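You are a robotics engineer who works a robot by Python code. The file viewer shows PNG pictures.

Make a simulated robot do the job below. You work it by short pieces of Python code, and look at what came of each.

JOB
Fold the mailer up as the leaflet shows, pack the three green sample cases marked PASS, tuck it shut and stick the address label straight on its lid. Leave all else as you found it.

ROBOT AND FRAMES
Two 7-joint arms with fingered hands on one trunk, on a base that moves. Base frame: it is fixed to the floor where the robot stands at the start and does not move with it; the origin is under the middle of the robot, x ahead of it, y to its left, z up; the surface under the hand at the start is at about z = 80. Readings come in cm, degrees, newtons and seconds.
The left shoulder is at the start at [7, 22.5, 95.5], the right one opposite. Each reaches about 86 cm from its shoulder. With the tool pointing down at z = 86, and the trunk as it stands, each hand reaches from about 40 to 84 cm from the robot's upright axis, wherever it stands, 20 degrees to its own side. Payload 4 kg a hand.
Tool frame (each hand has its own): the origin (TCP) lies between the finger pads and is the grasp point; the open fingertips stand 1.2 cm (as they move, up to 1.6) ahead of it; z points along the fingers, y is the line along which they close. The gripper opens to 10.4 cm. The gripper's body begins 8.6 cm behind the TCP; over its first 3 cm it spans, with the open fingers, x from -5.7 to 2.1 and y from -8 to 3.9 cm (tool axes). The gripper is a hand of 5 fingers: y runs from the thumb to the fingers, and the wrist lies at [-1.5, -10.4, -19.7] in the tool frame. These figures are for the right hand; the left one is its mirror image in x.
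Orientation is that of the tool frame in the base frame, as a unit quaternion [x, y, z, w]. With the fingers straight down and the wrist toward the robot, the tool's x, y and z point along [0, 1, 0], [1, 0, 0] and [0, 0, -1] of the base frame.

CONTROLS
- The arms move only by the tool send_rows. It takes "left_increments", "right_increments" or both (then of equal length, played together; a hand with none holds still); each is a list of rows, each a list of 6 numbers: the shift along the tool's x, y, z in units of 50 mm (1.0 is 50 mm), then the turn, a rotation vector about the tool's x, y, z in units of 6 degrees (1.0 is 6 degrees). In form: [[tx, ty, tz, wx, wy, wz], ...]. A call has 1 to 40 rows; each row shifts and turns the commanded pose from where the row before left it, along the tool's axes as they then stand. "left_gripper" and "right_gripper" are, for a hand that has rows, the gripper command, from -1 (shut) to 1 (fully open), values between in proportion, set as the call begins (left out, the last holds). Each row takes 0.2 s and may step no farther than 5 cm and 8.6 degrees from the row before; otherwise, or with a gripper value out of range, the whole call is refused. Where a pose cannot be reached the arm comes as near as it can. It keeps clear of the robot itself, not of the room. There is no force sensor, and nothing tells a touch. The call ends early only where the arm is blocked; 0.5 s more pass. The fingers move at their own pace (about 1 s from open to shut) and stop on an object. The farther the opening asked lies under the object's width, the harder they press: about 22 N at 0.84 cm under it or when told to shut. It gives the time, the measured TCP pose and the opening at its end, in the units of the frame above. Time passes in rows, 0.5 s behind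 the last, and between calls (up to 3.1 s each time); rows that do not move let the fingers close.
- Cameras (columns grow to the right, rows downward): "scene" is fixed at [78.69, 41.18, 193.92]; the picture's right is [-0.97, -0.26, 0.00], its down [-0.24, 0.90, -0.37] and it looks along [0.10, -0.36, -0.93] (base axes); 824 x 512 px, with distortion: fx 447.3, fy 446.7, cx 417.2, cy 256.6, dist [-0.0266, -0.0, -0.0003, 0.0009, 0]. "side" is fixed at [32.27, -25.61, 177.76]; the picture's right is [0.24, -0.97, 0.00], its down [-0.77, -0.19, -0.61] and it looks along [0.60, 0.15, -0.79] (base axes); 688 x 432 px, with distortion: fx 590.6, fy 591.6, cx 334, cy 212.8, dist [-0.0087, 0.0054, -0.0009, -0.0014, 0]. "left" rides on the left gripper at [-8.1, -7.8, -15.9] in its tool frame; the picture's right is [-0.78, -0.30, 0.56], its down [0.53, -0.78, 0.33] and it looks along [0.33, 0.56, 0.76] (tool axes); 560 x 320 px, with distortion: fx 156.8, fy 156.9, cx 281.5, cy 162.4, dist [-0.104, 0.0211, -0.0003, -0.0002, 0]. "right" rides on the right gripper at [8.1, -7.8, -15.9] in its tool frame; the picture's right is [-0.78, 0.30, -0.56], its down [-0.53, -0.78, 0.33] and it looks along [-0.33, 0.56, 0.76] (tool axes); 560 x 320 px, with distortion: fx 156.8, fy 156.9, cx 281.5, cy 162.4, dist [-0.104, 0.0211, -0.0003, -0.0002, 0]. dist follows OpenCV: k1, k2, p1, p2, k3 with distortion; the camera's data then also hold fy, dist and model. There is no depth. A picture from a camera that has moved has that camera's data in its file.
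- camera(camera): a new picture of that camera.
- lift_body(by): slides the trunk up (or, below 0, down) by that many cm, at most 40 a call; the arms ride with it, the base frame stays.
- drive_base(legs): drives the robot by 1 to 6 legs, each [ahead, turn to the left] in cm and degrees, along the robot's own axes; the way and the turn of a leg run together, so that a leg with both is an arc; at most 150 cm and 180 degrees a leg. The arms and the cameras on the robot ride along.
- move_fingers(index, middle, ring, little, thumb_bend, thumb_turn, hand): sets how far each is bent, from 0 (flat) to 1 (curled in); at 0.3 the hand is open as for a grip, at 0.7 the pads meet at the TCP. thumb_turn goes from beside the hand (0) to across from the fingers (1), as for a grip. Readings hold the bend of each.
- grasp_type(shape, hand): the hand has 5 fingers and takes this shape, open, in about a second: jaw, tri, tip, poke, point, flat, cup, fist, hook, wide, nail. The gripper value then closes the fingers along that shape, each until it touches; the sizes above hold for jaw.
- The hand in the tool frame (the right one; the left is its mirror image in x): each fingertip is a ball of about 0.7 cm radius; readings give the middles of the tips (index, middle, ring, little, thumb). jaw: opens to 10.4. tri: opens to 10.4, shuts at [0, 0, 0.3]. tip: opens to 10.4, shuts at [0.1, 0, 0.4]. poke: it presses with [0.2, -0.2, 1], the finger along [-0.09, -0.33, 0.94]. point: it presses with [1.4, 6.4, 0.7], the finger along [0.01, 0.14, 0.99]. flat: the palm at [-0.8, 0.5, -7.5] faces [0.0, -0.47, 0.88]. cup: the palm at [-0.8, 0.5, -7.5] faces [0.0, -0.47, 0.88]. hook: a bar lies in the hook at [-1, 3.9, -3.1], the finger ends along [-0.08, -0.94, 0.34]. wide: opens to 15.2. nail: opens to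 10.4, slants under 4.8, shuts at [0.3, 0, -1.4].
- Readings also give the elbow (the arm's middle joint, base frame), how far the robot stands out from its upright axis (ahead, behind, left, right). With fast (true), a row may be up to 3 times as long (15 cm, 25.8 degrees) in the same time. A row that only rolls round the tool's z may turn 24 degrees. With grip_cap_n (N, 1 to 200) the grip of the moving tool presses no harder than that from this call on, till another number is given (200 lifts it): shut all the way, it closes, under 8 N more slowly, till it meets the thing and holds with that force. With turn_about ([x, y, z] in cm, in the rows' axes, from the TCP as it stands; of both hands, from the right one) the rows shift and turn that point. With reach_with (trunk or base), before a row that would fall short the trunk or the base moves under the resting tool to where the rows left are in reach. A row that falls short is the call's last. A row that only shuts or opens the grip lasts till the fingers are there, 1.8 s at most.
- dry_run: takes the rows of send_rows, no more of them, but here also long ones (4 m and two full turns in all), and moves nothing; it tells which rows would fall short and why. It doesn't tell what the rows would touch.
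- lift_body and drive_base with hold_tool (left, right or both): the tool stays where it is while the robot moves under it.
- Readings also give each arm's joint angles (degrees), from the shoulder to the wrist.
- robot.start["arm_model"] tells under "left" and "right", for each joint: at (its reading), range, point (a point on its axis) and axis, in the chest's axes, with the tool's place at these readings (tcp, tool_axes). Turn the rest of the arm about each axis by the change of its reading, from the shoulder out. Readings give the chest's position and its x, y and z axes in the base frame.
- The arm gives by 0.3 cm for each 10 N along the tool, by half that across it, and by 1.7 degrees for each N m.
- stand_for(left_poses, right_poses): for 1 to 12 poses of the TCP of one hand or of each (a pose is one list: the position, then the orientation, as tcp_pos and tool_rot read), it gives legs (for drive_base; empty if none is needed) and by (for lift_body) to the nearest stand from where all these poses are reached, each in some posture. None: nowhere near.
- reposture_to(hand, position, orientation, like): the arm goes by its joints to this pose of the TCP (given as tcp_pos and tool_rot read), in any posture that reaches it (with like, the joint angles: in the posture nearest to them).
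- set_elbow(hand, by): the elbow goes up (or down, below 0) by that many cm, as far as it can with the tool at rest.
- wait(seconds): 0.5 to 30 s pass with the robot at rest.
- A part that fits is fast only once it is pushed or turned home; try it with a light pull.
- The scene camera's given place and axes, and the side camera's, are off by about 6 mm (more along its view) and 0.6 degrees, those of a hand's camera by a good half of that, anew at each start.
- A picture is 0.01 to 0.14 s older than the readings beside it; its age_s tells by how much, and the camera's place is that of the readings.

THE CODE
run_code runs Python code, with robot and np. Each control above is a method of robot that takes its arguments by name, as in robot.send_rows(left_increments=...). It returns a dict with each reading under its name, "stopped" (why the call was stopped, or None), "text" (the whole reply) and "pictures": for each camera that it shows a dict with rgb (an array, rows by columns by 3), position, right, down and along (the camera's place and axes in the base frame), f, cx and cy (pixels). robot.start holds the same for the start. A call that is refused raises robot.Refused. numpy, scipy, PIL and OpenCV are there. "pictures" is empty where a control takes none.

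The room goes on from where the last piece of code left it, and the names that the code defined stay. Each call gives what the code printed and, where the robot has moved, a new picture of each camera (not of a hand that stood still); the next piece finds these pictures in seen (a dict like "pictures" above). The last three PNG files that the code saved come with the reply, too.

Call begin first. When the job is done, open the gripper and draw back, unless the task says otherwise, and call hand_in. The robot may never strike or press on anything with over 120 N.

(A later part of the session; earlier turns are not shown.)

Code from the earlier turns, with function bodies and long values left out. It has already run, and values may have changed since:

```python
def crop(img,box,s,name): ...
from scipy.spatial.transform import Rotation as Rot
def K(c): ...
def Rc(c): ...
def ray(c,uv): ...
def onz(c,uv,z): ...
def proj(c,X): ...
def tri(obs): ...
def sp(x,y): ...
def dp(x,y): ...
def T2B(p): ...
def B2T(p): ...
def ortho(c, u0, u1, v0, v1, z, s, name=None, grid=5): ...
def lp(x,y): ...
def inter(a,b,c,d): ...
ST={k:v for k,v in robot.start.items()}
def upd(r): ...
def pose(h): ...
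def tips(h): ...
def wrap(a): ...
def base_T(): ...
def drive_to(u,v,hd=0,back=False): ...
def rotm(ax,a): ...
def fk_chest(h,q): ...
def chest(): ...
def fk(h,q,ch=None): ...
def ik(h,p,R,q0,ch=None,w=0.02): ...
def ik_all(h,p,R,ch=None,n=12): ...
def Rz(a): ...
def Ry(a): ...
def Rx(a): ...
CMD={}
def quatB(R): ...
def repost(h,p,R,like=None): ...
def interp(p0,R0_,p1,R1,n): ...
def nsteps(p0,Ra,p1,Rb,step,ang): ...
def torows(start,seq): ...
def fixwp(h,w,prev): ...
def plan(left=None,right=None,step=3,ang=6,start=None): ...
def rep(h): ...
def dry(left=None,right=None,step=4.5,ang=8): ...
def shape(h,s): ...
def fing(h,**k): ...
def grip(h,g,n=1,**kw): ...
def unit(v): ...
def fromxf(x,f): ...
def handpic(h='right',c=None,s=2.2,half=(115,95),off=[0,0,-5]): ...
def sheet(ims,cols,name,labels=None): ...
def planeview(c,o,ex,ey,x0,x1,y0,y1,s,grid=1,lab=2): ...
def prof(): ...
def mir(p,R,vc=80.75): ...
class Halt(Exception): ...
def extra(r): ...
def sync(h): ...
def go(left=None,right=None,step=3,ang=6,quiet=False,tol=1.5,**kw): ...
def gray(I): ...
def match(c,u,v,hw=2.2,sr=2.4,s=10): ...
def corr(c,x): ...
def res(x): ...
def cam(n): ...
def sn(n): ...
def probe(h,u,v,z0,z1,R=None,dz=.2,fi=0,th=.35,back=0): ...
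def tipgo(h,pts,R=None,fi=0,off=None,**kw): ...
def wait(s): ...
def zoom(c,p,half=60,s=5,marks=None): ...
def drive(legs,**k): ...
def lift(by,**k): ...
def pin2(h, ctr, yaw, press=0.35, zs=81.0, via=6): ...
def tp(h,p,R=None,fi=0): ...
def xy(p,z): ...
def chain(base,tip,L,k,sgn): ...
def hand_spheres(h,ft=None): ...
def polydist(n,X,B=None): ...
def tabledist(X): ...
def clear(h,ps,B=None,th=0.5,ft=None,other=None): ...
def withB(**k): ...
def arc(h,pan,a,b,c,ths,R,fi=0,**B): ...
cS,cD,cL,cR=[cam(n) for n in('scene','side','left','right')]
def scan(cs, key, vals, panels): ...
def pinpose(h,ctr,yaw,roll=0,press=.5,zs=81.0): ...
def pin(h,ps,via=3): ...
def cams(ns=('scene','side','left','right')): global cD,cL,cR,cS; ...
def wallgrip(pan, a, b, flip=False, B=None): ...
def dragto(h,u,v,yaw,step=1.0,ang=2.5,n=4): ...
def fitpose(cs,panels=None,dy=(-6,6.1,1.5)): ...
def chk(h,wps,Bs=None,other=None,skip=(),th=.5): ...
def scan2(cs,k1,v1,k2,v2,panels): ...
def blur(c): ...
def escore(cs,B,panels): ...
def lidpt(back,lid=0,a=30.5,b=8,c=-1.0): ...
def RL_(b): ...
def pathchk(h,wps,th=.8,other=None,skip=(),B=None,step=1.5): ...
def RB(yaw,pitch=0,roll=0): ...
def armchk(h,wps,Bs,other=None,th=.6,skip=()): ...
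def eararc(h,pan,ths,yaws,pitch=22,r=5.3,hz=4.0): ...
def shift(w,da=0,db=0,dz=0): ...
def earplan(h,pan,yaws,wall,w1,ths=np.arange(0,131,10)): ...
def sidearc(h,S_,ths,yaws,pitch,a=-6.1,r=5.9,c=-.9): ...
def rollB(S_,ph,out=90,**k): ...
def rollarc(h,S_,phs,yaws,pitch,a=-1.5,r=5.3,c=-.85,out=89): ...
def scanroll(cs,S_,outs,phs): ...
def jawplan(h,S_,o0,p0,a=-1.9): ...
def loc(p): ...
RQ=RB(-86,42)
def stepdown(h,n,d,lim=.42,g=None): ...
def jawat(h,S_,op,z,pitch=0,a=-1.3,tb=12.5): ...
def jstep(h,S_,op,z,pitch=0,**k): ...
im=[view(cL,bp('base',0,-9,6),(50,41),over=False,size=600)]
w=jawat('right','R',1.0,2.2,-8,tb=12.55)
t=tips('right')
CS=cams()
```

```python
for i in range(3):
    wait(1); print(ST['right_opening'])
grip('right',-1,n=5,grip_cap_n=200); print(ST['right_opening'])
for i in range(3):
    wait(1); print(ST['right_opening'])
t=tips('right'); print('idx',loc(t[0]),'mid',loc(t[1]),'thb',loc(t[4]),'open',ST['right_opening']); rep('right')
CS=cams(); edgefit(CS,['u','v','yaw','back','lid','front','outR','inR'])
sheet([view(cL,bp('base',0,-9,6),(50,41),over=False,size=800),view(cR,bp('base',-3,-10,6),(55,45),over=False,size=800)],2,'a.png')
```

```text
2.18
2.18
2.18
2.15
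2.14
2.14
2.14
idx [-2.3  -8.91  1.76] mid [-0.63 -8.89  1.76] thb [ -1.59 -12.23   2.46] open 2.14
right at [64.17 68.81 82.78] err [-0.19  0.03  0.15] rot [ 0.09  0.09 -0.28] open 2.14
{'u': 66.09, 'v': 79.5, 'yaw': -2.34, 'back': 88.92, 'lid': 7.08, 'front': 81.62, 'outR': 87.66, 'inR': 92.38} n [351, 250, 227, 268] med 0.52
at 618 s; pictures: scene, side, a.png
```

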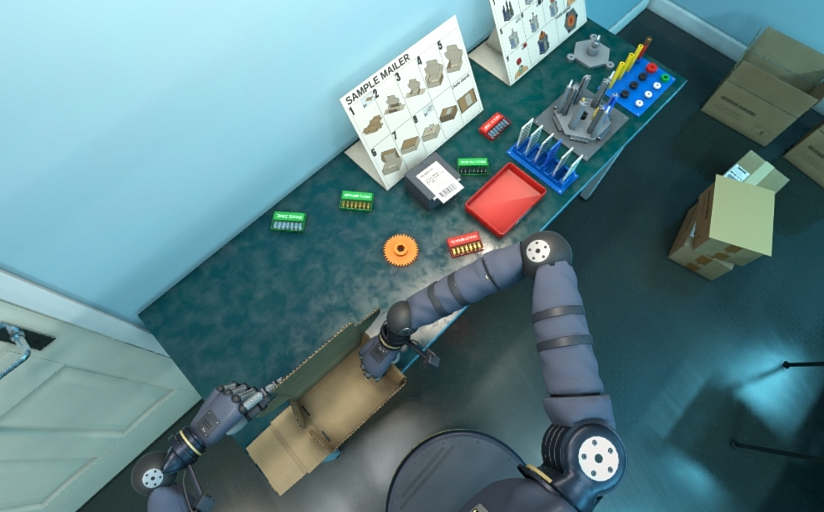

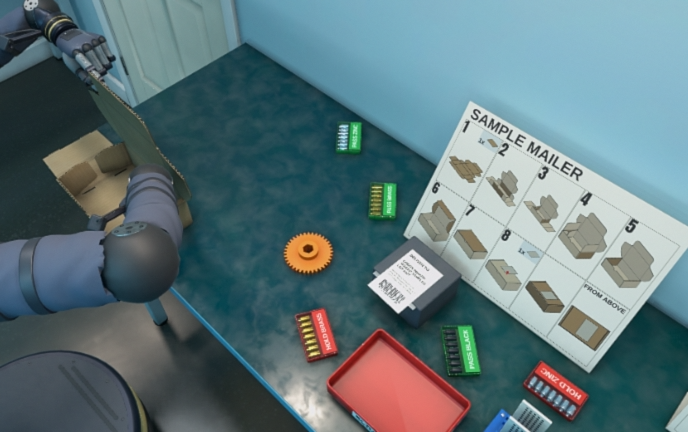

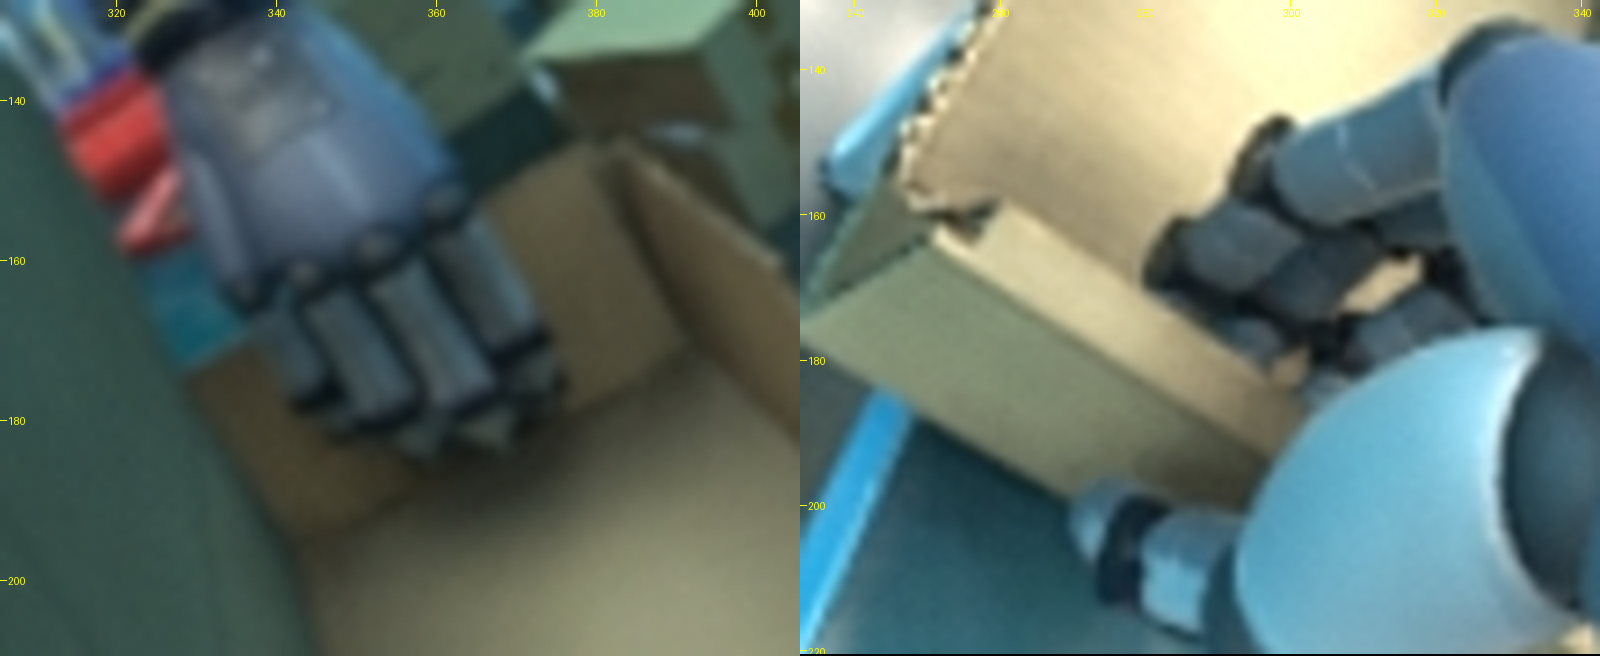

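```python
grip('right',-1,n=2,grip_cap_n=12)
wq=[tp('left',lidpt(80,0,a=31.3,b=7.8,c=-1.2),RQ),tp('left',lidpt(80,0,a=31.3,b=15,c=-1.2),RQ),shift(tp('left',lidpt(80,0,a=31.3,b=23,c=-1.2),RQ),-3,0,0)]
go(left=wq,step=1.2)
CS=cams(); BX['lid']=0; edgefit(CS,['u','v','yaw','back','lid','front'])
RF=RB(-35,15)
f0=tp('left',bp('front',-13.3,-4.5,-3),RF)
wp=[shift(CMD['left'],-18,2,0),shift(f0,-3,14,6),f0]
w=pathchk('left',wp,other=CMD['right']); 
wf=[tp('left',bp('front',-13.3,-4.5,-.8,withB(front=t)),RF) for t in(82,86,90)]
armchk('left',wf,[withB(front=t) for t in(82,86,90)],CMD['right']); dry(left=wp+wf)
```

```text
left at [ 78.06 106.92  99.56] err [0.04 0.12 0.12] rot [-0.23 -0.13 -0.02] open 0.01
{'u': 66.14, 'v': 79.49, 'yaw': -2.43, 'back': 82.92, 'lid': 11.28, 'front': 81.72} n [365, 246, 329, 251] med 0.51
left 39 {}
left {('index3', 'front'): (-0.0, 0)}
left hand would fall short: row 11, 12, 13, 14, 15, 16, 17 (row 11: joint 4 at its end (1 is at the shoulder); short by 1.9 cm and 5.0 degrees; another posture of the arm reaches the last pose; with reach_with the robot looks for a place from which the rows are in reach)
left fingertips at the last pose, as now bent (base frame): [[87.7, 36.4, 86.3], [86.7, 44.9, 90.0], [87.9, 45.9, 90.5], [88.9, 46.4, 90.9], [85.8, 39.7, 88.1]]
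at 624 s; pictures: scene, left, side
```

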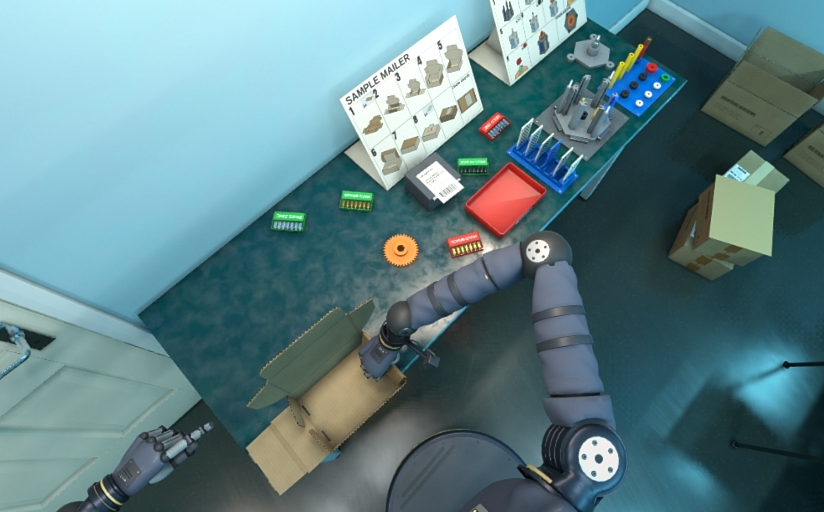

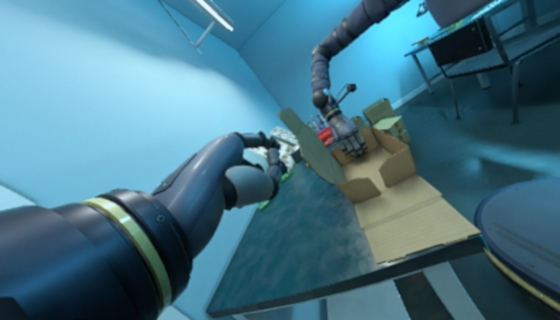

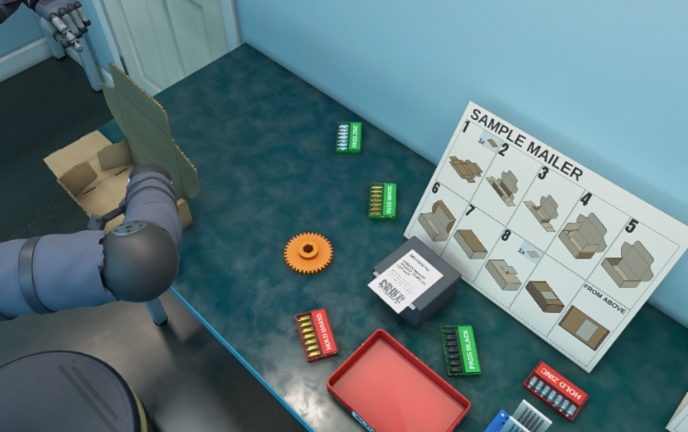

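```python
RF=RB(-65,25)
f0=tp('left',bp('front',-13.3,-3.5,-2.2),RF)
wp=[shift(CMD['left'],-14,2,-3),shift(f0,-1,22,3),shift(f0,-1,8,0),f0]
w=pathchk('left',wp,other=CMD['right']); 
wf=[tp('left',bp('front',-13.3,-3.5,-.8,withB(front=t)),RF) for t in(82,86,90)]
armchk('left',wf,[withB(front=t) for t in(82,86,90)],CMD['right'])
if not w:
    go(left=wp); go(left=wf,step=.25); print(ST['right_opening'])
    CS=cams(); scan(CS,'front',np.arange(76,95,1.),['front','feL']); edgefit(CS,['u','v','yaw','back','lid','front'])
    sheet([view(cL,size=800),view(cR,bp('base',-3,-10,6),(55,45),over=False,size=800)],2,'a.png')
```

```text
left 36 {('ring2', 'front'): (-0.3, 35), ('ring1', 'front'): (-0.3, 35), ('ring2', 'feL'): (0.8, 29), ('ring1', 'feL'): (0.8, 29), ('little2', 'front'): (-0.1, 35), ('little1', 'front'): (0.3, 31), ('little2', 'feL'): (0.5, 30), ('little1', 'feL'): (0.5, 30), ('little3', 'front'): (0.0, 35), ('little3', 'feL'): (0.7, 31)}
left {('index2', 'front'): (0.3, 0), ('middle2', 'front'): (-0.5, 0), ('ring2', 'front'): (-0.9, 0), ('ring3', 'front'): (-0.2, 0), ('little3', 'front'): (-0.2, 1), ('ring1', 'front'): (-0.4, 2), ('little2', 'front'): (-0.2, 1), ('index3', 'front'): (0.0, 0), ('middle1', 'front'): (-0.5, 0)}
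at 624 s; pictures: none, as the robot has not moved
```

```python
def wdist(h,w):
    c,Rc_=chest(); sh=c+Rc_@np.array([7,22.5 if h=='left' else -22.5,0]); wr=w[0]+w[1]@np.array([1.5 if h=='left' else -1.5,-10.4,-19.7]); return np.linalg.norm(wr-sh)
for yaw in(-35,-45,-55):
    for pit in(0,12,25):
        R=RB(yaw,pit); out=[]
        for t in(82,90):
            B=withB(front=t); w=tp('left',bp('front',-13.0,-3.5,-.8,B),R); out.append(({k:v for k,v in clear('left',w,B,other=CMD['right']).items() if k[0][:5]!='index'},round(wdist('left',w))))
        print(yaw,pit,out)
```

```text
-35 0 [({}, 28), ({}, 28)]
-35 12 [({}, 27), ({}, 27)]
-35 25 [({}, 28), ({}, 28)]
-45 0 [({}, 29), ({}, 29)]
-45 12 [({}, 27), ({}, 28)]
-45 25 [({}, 29), ({}, 29)]
-55 0 [({}, 30), ({}, 31)]
-55 12 [({('middle2', 'front'): 0.3, ('ring2', 'front'): 0.2, ('ring1', 'front'): 0.2, ('middle1', 'front'): 0.3}, 29), ({('ring2', 'front'): 0.3, ('ring1', 'front'): 0.3}, 30)]
-55 25 [({('middle2', 'front'): 0.4, ('ring2', 'front'): -0.5, ('little3', 'front'): 0.2, ('ring1', 'front'): -0.5, ('little2', 'front'): -0.1, ('little1', 'front'): 0.2, ('middle1', 'front'): 0.4}, 30), ({('ring2', 'front'): -0.2, ('ring1', 'front'): -0.2, ('little2', 'front'): 0.1, ('little1', 'front'): 0.3}, 31)]
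at 624 s; pictures: none, as the robot has not moved
```

```python
RF=RB(-45,20)
f0=tp('left',bp('front',-13.0,-3.5,-2.2),RF)
wp=[shift(CMD['left'],-14,0,-3),(shift(f0,0,12,7)[0],RB(-62,20)),shift(f0,-1,2,2),f0]
w=pathchk('left',wp,other=CMD['right'],th=.4)
wf=[tp('left',bp('front',-13.0,-3.5,-.8,withB(front=t)),RF) for t in(82,86,90)]
if not w:
    go(left=wp); go(left=wf,step=.25); print(ST['right_opening'])
    CS=cams(); scan(CS,'front',np.arange(76,95,1.),['front','feL']); edgefit(CS,['u','v','yaw','back','lid','front'])
    sheet([view(cL,size=800),view(cR,bp('base',-3,-10,6),(55,45),over=False,size=800)],2,'a.png')
```

```text
left 33 {}
left at [52.6  81.59 83.54] err [ 0.02 -0.11  0.13] rot [-0.09 -0.14 -0.32] open 0.01
left at [54.65 81.62 84.03] err [-0.11  0.01  0.25] rot [-0.18 -0.2  -0.32] open 9.6
2.08
front 85.0 peak/median 1.17
{'u': 66.54, 'v': 79.48, 'yaw': -4.24, 'back': 82.07, 'lid': 16.65, 'front': 83.09} n [387, 252, 75, 250] med 0.55
at 630 s; pictures: scene, left, side, a.png
```

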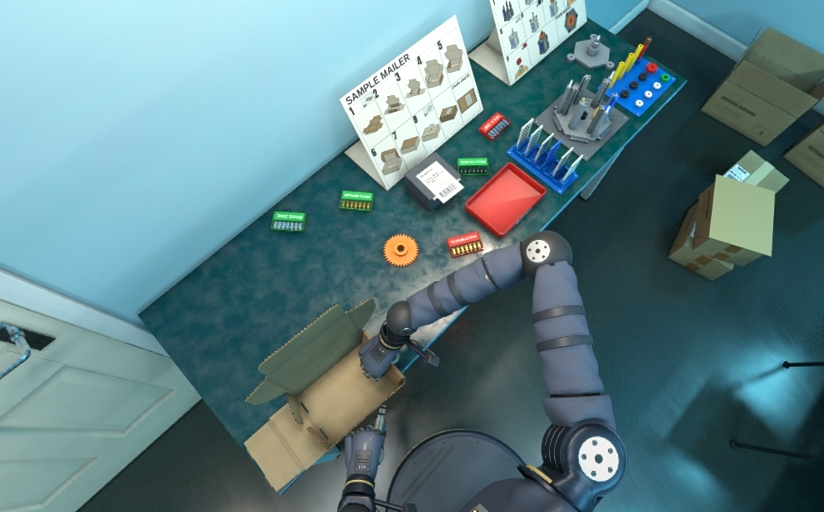

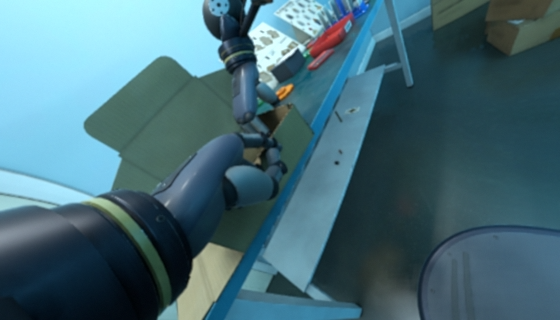

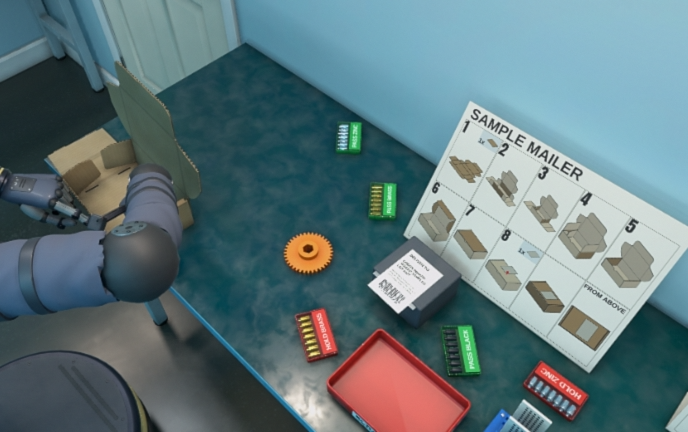

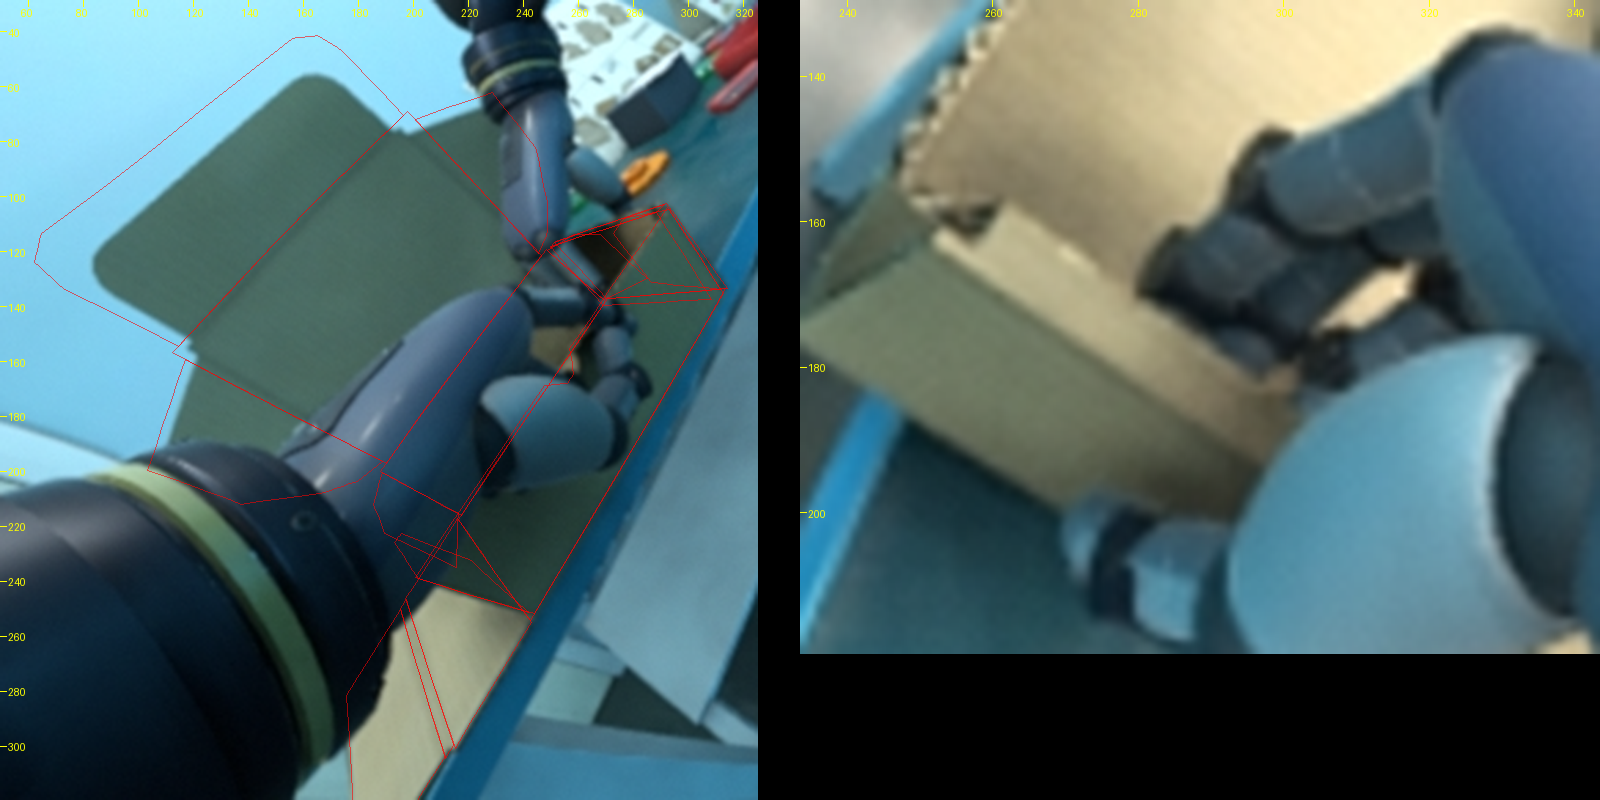

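```python
go(left=[shift(CMD['left'],-1.8,0,0)],step=.5)
BX.update(lid=0,back=85,front=82)
CS=cams(); edgefit(CS,['u','v','yaw','back','front'],rng=(3,3,2,2,2,2))
go(right=[shift(CMD['right'],0,.35,0)],step=.1,right_gripper=3.1/5.2-1,grip_cap_n=200); grip('right',3.1/5.2-1,n=2)
t=tips('right'); print('idx',loc(t[0]),'mid',loc(t[1]),'thb',loc(t[4]),'open',ST['right_opening'])
stepdown('right',5,(0,0,-.35),lim=.45)
CS=cams(); edgefit(CS,['u','v','yaw','back','front'],rng=(3,3,2,2,2,2))
sheet([view(cL,size=800),view(cR,bp('base',-3,-10,6),(55,45),over=False,size=800)],2,'a.png')
```

```text
left at [53.   81.72 84.08] err [ 0.03 -0.02  0.3 ] rot [-0.17 -0.07  0.26] open 0.02
{'u': 66.46, 'v': 79.47, 'yaw': -4.71, 'back': 84.06, 'front': 82.59} n [411, 266, 82, 244] med 0.58
right at [64.21 69.17 82.74] err [-0.18  0.04  0.11] rot [-0.04  0.17 -0.29] open 3.0
idx [-2.03 -8.25  1.72] mid [-0.4  -8.08  1.71] thb [ -1.33 -12.37   2.38] open 2.99
0 err [-0.19  0.02  0.26] rot [ 0.09  0.09 -0.28] idx [-2.01 -8.22  1.7 ] thb [ -1.35 -12.57   2.36] open 3.22
1 err [-0.29  0.03  0.29] rot [-0.04  0.17 -0.29] idx [-2.11 -8.22  1.38] thb [ -1.4  -12.55   1.85] open 3.04
2 err [-0.34  0.09  0.17] rot [-0.04  0.17 -0.29] idx [-2.28 -8.34  0.74] thb [ -1.46 -12.38   1.55] open 3.0
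3 err [-0.27  0.11  0.51] rot [ 0.23  0.01 -0.28] idx [-2.17 -8.38  0.89] thb [ -1.39 -12.36   1.41] open 2.8
{'u': 66.46, 'v': 79.37, 'yaw': -4.45, 'back': 83.96, 'front': 82.93} n [405, 274, 86, 237] med 0.57
at 636 s; pictures: scene, right, left, side, a.png
```

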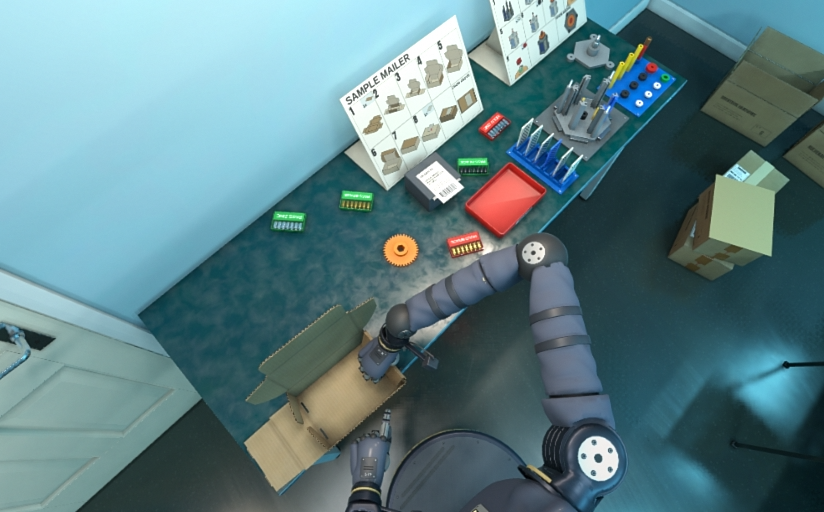

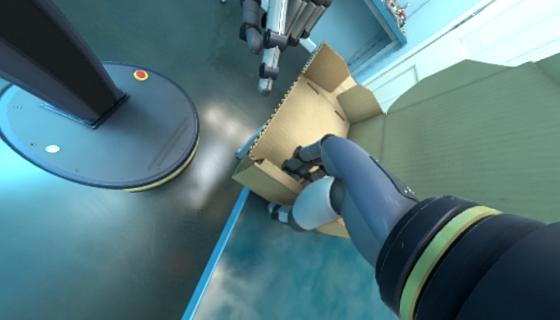

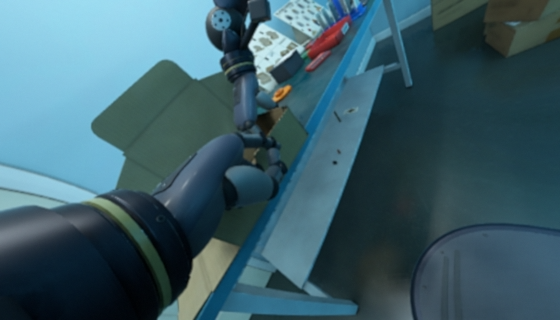

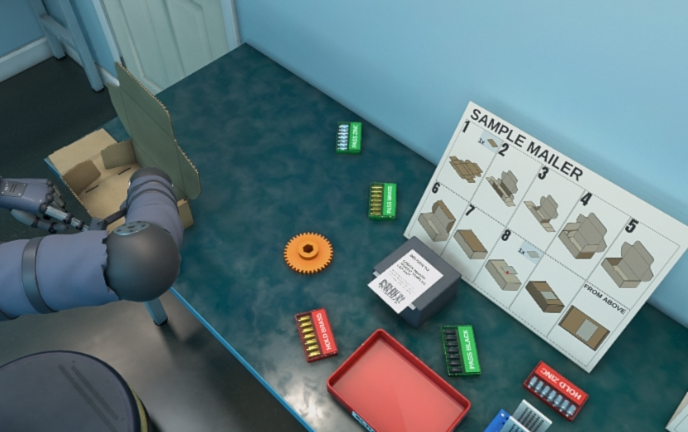

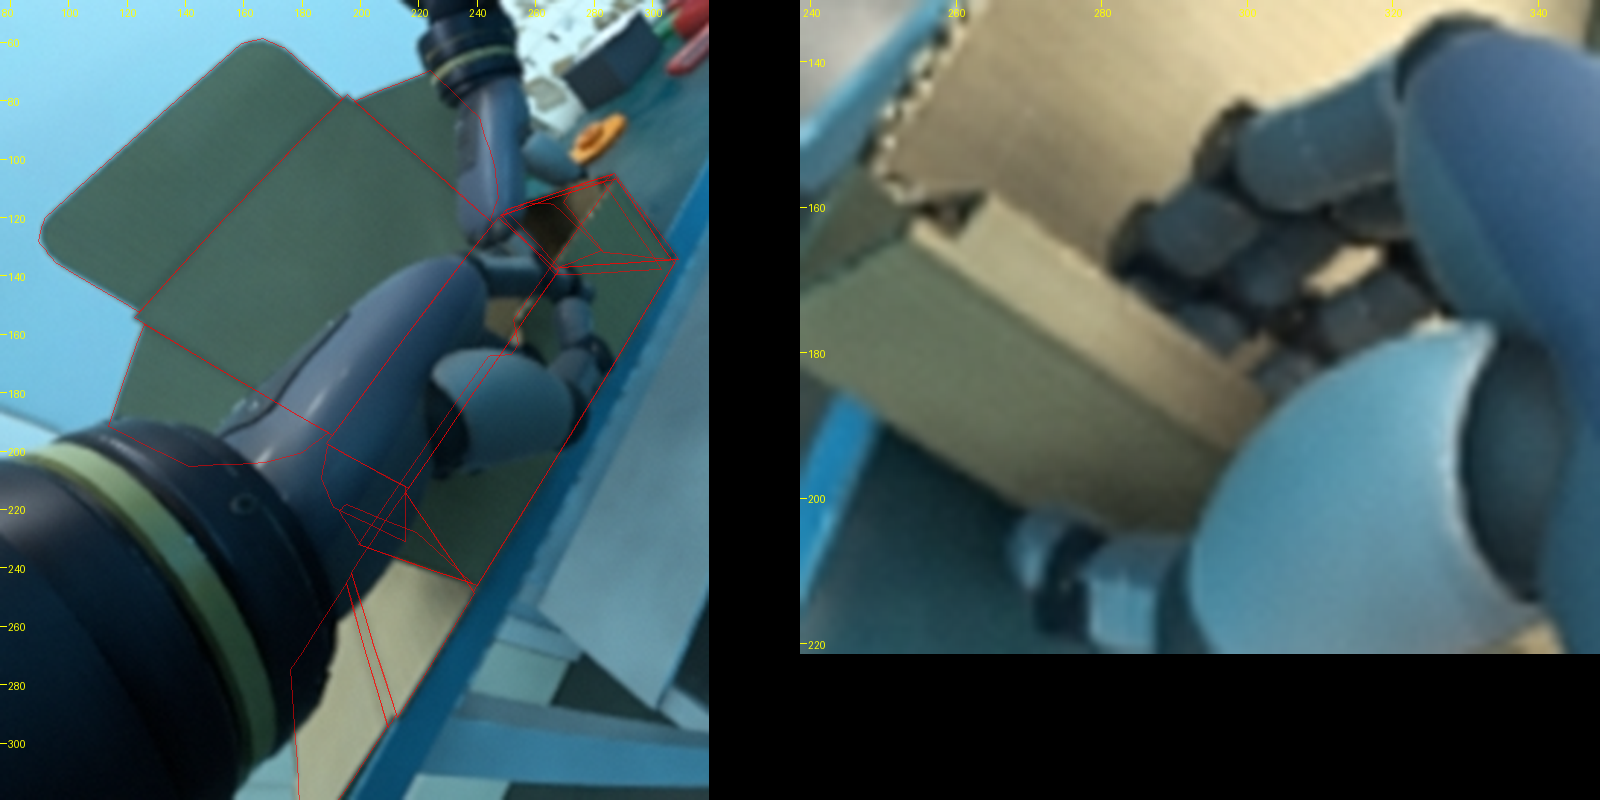

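```python
go(right=[shift(CMD['right'],0,0,-.25)],step=.2)
wf=[tp('left',bp('front',-13.0,-7,-1.8),RF)]+[tp('left',bp('front',-13.0,-7,-.8,withB(front=t)),RF) for t in(83,87,91)]
armchk('left',wf,[withB(front=t) for t in(83,83,87,91)],CMD['right'])
go(left=wf[:1],step=1); go(left=wf[1:],step=.25)
CS=cams(); BX['front']=88; edgefit(CS,['u','v','yaw','back','front'],rng=(3,3,2,2,2,2)); print(loc(tips('left')[0]))
sheet([view(cS,size=800),view(cR,bp('base',-3,-10,6),(55,45),over=False,size=800)],2,'a.png')
```

```text
right at [64.13 69.38 81.78] err [-0.25  0.25  0.8 ] rot [ 0.51 -0.17 -0.38] open 2.73
left {('index3', 'front'): (-0.0, 1), ('index2', 'front'): (0.4, 1)}
left at [53.13 78.3  83.49] err [ 0.03 -0.08  0.08] rot [-0.06 -0.18  0.04] open 0.02
left at [54.83 78.28 83.7 ] err [-0.04  0.04  0.02] rot [-0.05 -0.19 -0.07] open 9.6
{'u': 66.54, 'v': 79.36, 'yaw': -4.39, 'back': 84.11, 'front': 89.39} n [328, 250, 76, 181] med 0.66
[-8.28 -6.9   5.54]
at 641 s; pictures: scene, left, side, a.png
```

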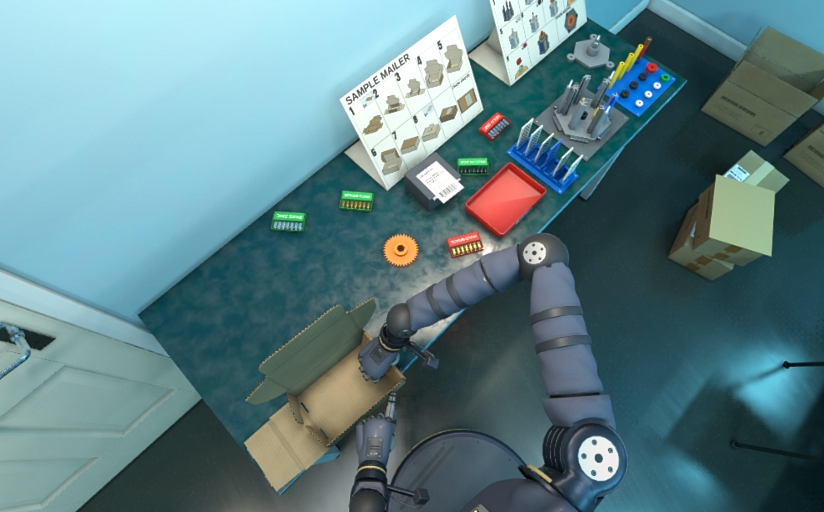

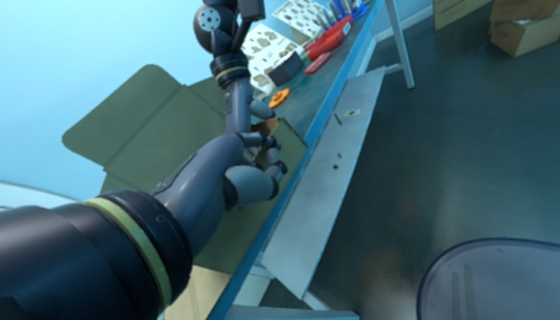

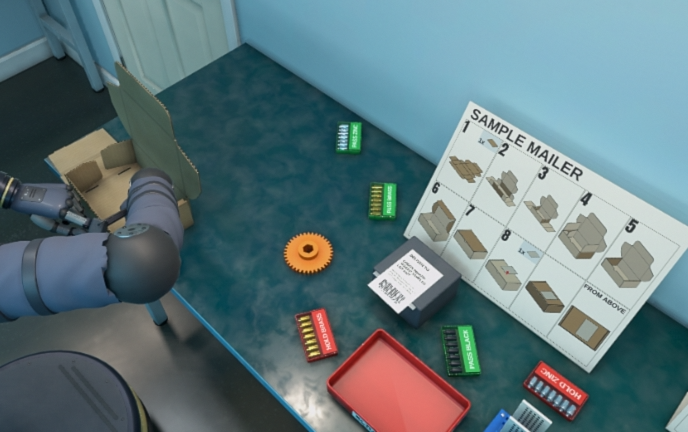

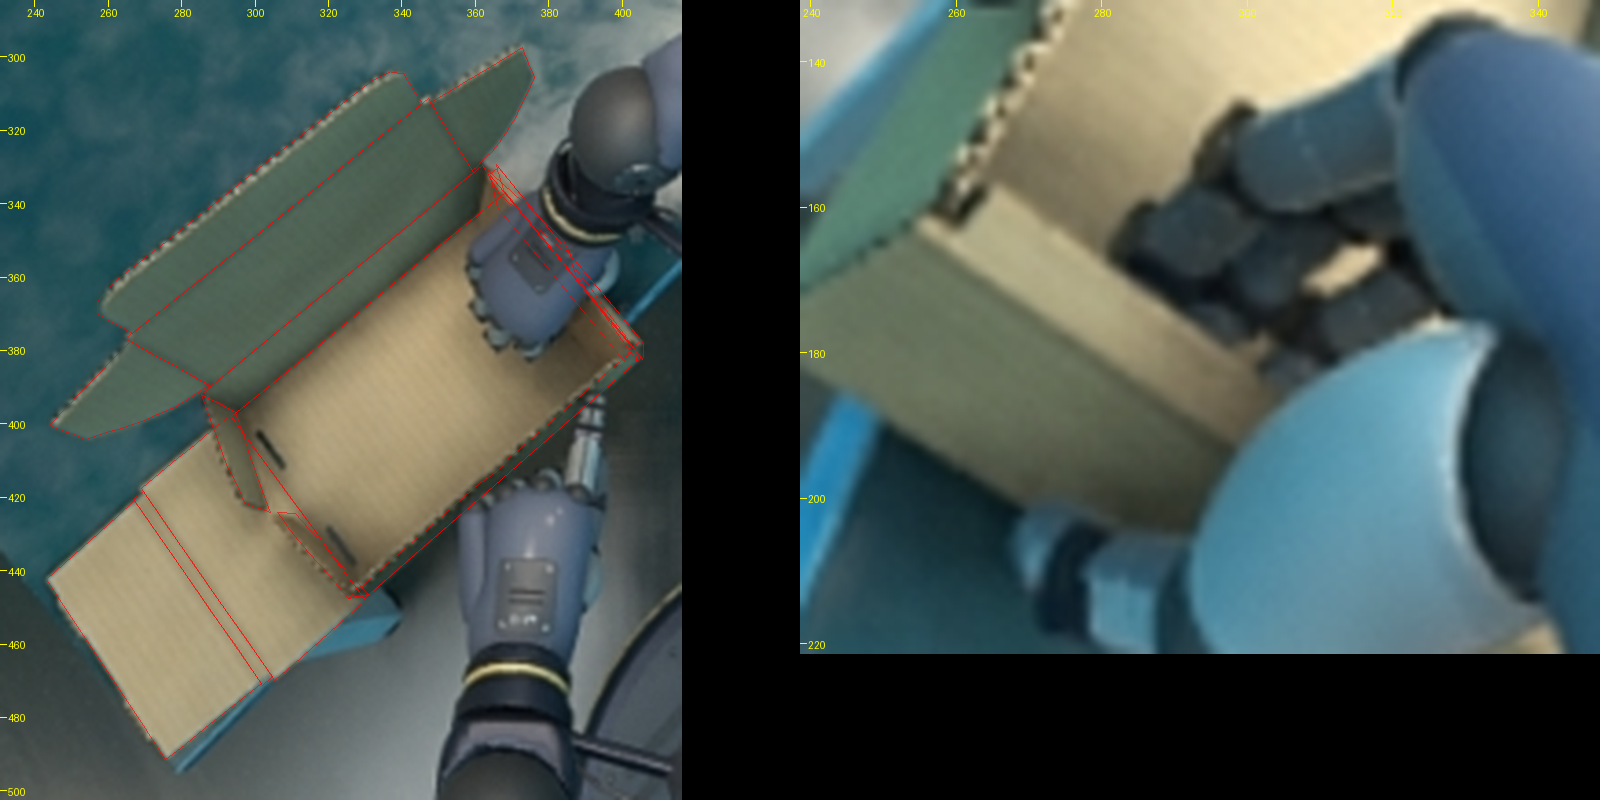

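```python
w=jawat('right','R',1.3,1.75,-8,tb=12.5)
go(right=[(np.array([CMD['right'][0][0],CMD['right'][0][1],w[0][2]]),CMD['right'][1])],step=.6)
go(right=[w],step=.2,right_gripper=-1); grip('right',-1,n=3); print(ST['right_opening']); wait(1)
t=tips('right'); print('idx',loc(t[0]),'mid',loc(t[1]),'thb',loc(t[4]),'open',ST['right_opening'])
CS=cams(); edgefit(CS,['u','v','yaw','back','front'],rng=(3,3,2,2,2,2))
sheet([view(cS,bp('base',0,-8,4),(45,40),over=False,size=800),view(cR,bp('base',-3,-10,6),(55,45),over=False,size=800)],2,'a.png')
```

```text
right at [64.15 69.3  82.31] err [-0.23  0.17  0.15] rot [ 0.18  0.23 -0.29] open 2.78
right at [64.08 68.45 82.24] err [-0.32  0.06  0.08] rot [0.03 0.18 0.09] open 1.77
1.49
idx [-2.22 -9.77  1.5 ] mid [-0.51 -9.82  1.58] thb [ -1.73 -11.68   1.97] open 1.42
{'u': 66.96, 'v': 79.97, 'yaw': -5.52, 'back': 83.12, 'front': 90.48} n [305, 249, 48, 206] med 0.52
at 645 s; pictures: scene, right, left, side, a.png
```

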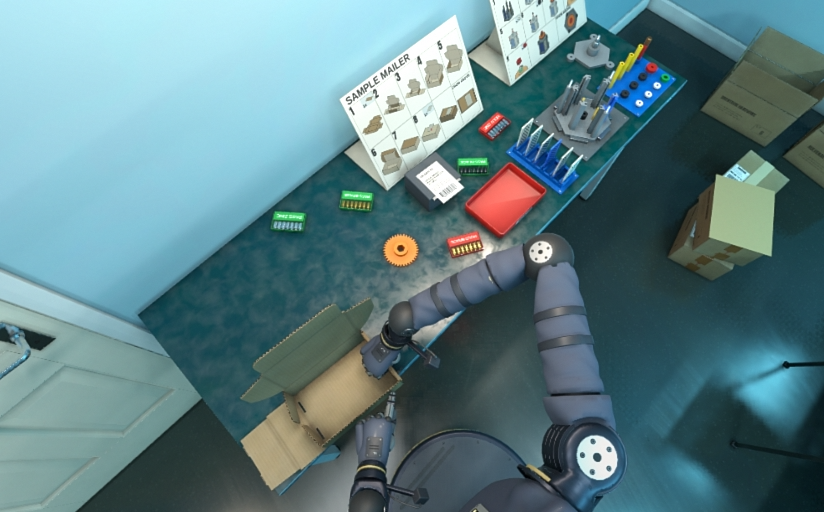

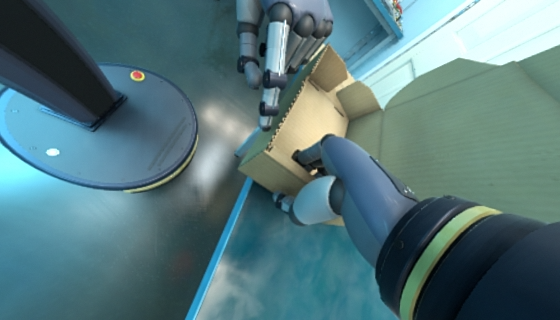

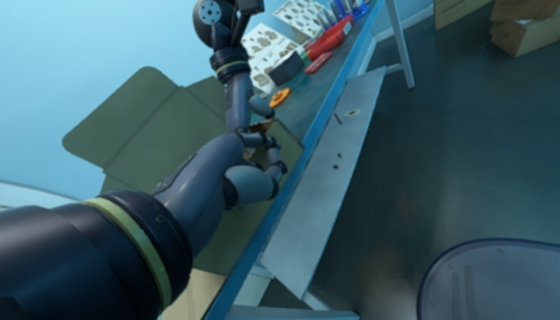

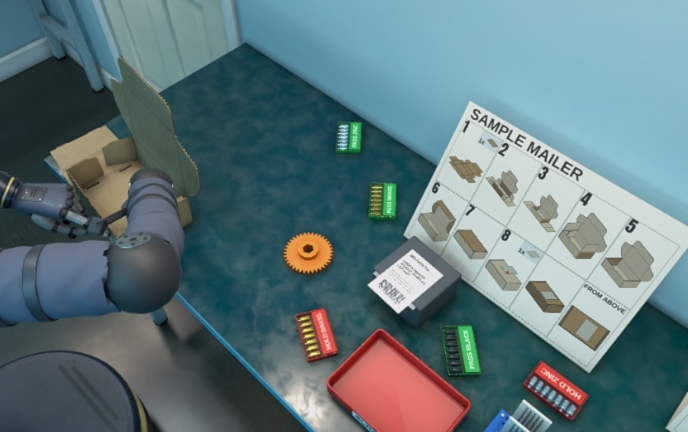

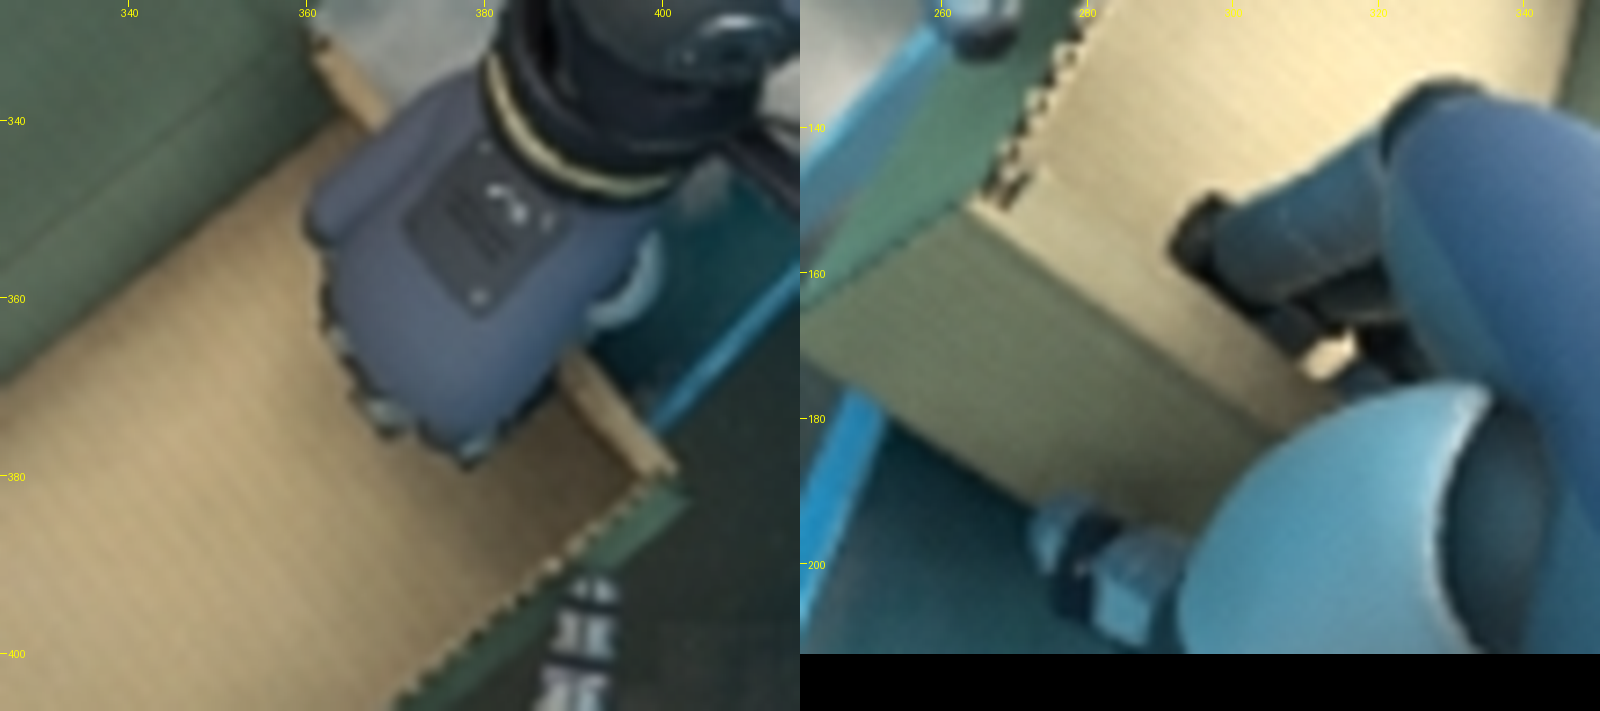

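```python
print(ST['right_fingertips'])
go(left=[shift(CMD['left'],-2,1,0),(shift(CMD['left'],0,14,8)[0],RB(-62,20))])
grip('right',-.3,n=5)
go(right=[shift(CMD['right'],0,0.3,10),shift(CMD['right'],-2,-14,14)],step=2)
RV=RB(-75,10)
wv=(bp('base',2,8,9),RV); pathchk('left',[(shift(CMD['left'],4,4,6)[0],RV),wv]); go(left=[(shift(CMD['left'],4,4,6)[0],RV),wv])
CS=cams(); BX.update(outR=90,rimR=90,inR=90,feR=90,beR=90); edgefit(CS,['u','v','yaw','back','lid','front','outR'],rng=(3,3,2,2,2,2))
sheet([view(cL,bp('base',0,-10,3),(60,50),over=False,size=900),view(cS,over=False,size=750)],2,'a.png')
```

```text
[[0.59, 1.35, 0.24], [-1.12, 1.28, 0.16], [-2.78, 1.31, -0.04], [-4.32, 1.2, -1.22], [0.11, -0.61, 0.03]]
left at [56.07 92.14 91.64] err [-0.14 -0.04 -0.04] rot [-0.06 -0.36 -0.12] open 0.02
right at [60.7  54.68 96.32] err [-0.36  0.03  0.16] rot [0.17 0.09 0.09] open 3.7
left 16 {}
left at [69.63 87.59 89.42] err [-0.09 -0.15  0.12] rot [-0.07 -0.22 -0.05] open 0.02
{'u': 66.64, 'v': 79.69, 'yaw': -4.85, 'back': 85.17, 'lid': -2.56, 'front': 88.92, 'outR': 97.83} n [192, 102, 219, 232] med 0.5
at 655 s; pictures: scene, right, left, side, a.png
```

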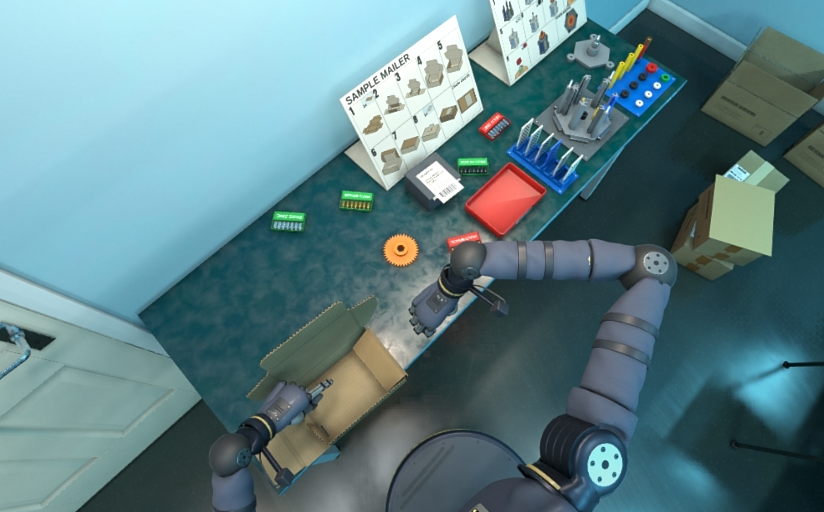

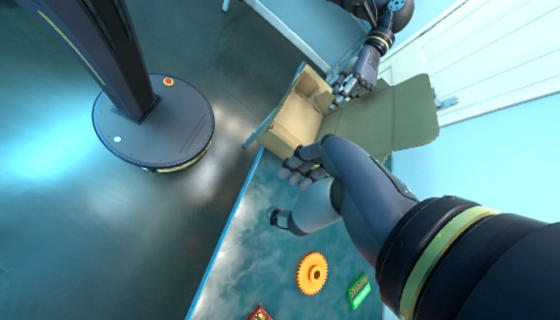

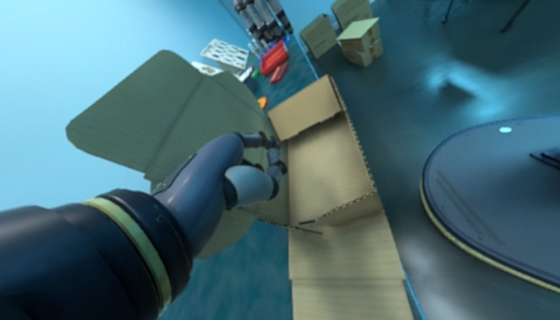

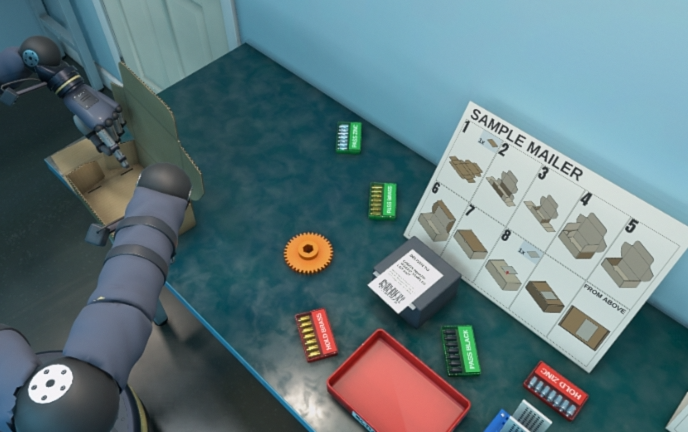

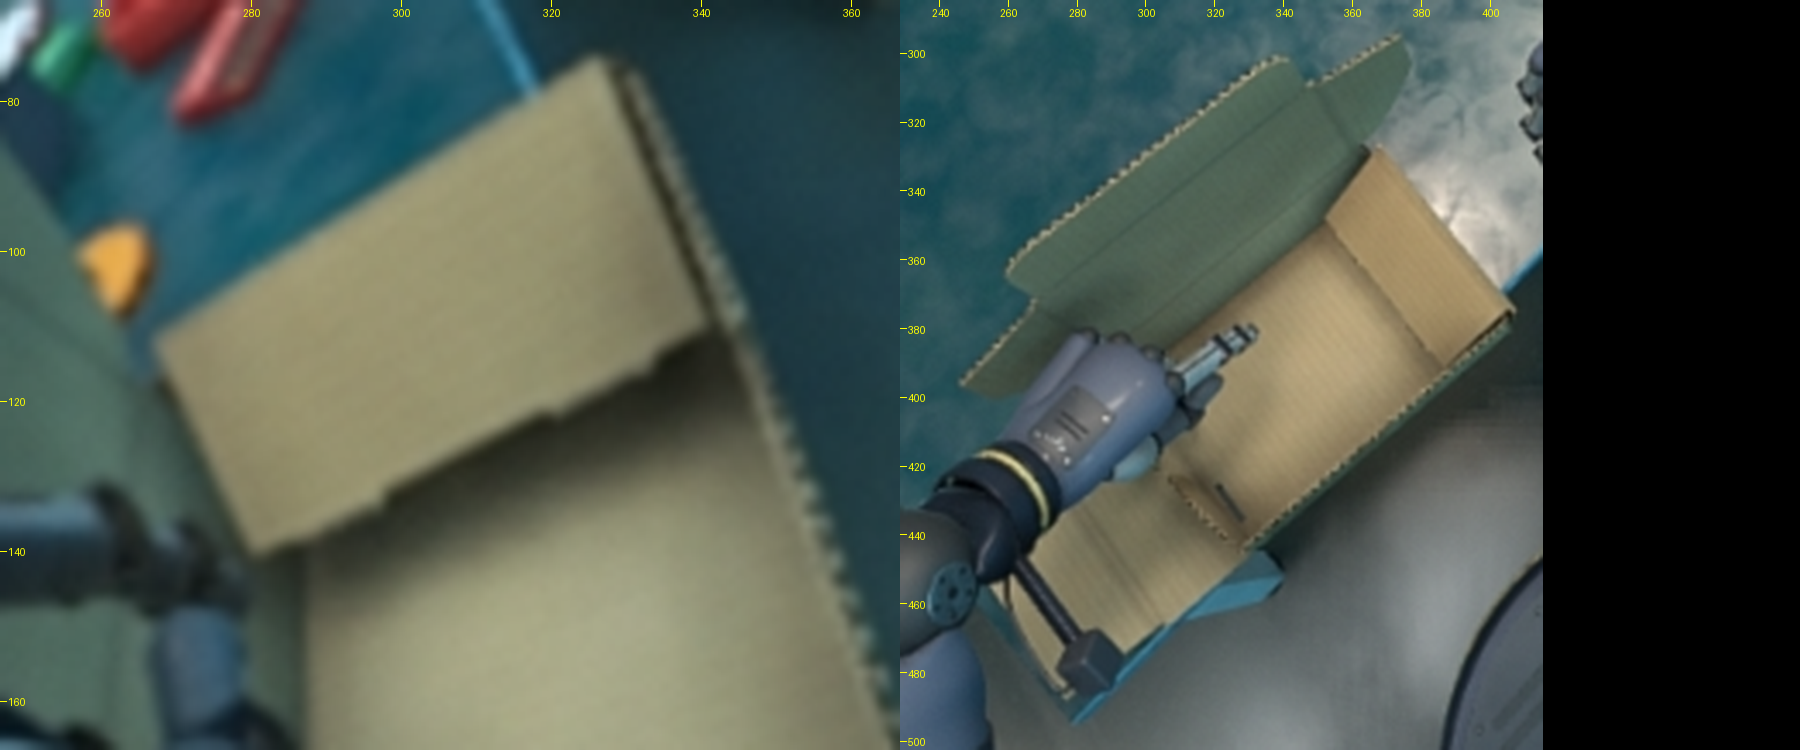

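```python
scanroll(CS,'R',np.arange(76,94,2),np.arange(100,160,3)); edgefit(CS,['outR','inR'],['outR','inR'],rng=(3,3,2,2,2,2))
edgefit(CS,['u','v','yaw','back','lid','front','outR','inR'],rng=(3,3,2,2,2,2))
view(cL,bp('base',0,-10,3),(60,50),size=700).save('a.png')
RQ=RB(-86,42)
wq=[shift(CMD['left'],-2,14,8),tp('left',lidpt(BX['back'],BX['lid'],a=31.5,b=21,c=-1.0),RQ),tp('left',lidpt(BX['back'],BX['lid'],a=31.5,b=14,c=-1.8),RQ),tp('left',lidpt(BX['back'],BX['lid'],a=31.5,b=7.8,c=-1.8),RQ)]
pathchk('left',wq,other=CMD['right'],th=.4); dry(left=wq)
grip('right',0.35,n=4); print(ST['right_opening'])
wr=[jawat('right','R',7.0,13,0,tb=12.9),jawat('right','R',7.0,5.6,0,tb=12.9)]
pathchk('right',wr)
```

```text
out 76 phi 139 peak/med 1.45
{'outR': 73.66, 'inR': 69.09} n [57, 6, 62, 34] med 1.0
{'u': 66.61, 'v': 78.83, 'yaw': -4.8, 'back': 82.29, 'lid': 1.48, 'front': 87.17, 'outR': 79.71, 'inR': 62.13} n [281, 169, 317, 236] med 0.51
left 30 {}
every row is in reach
left fingertips at the last pose, as now bent (base frame): [[111.3, 34.5, 104.2], [118.0, 41.0, 103.8], [119.6, 40.8, 104.0], [120.7, 40.4, 104.3], [113.1, 38.3, 104.1]]
6.92
right 16 {('thumb3', 'outR'): (-0.8, 14), ('thumb3', 'rimR'): (-0.8, 14), ('thumb3', 'inR'): (-0.1, 14), ('thumb2', 'outR'): (0.2, 15), ('thumb2', 'rimR'): (0.2, 15), ('thumb2', 'inR'): (0.5, 15)}
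at 657 s; pictures: scene, right, side, a.png
```

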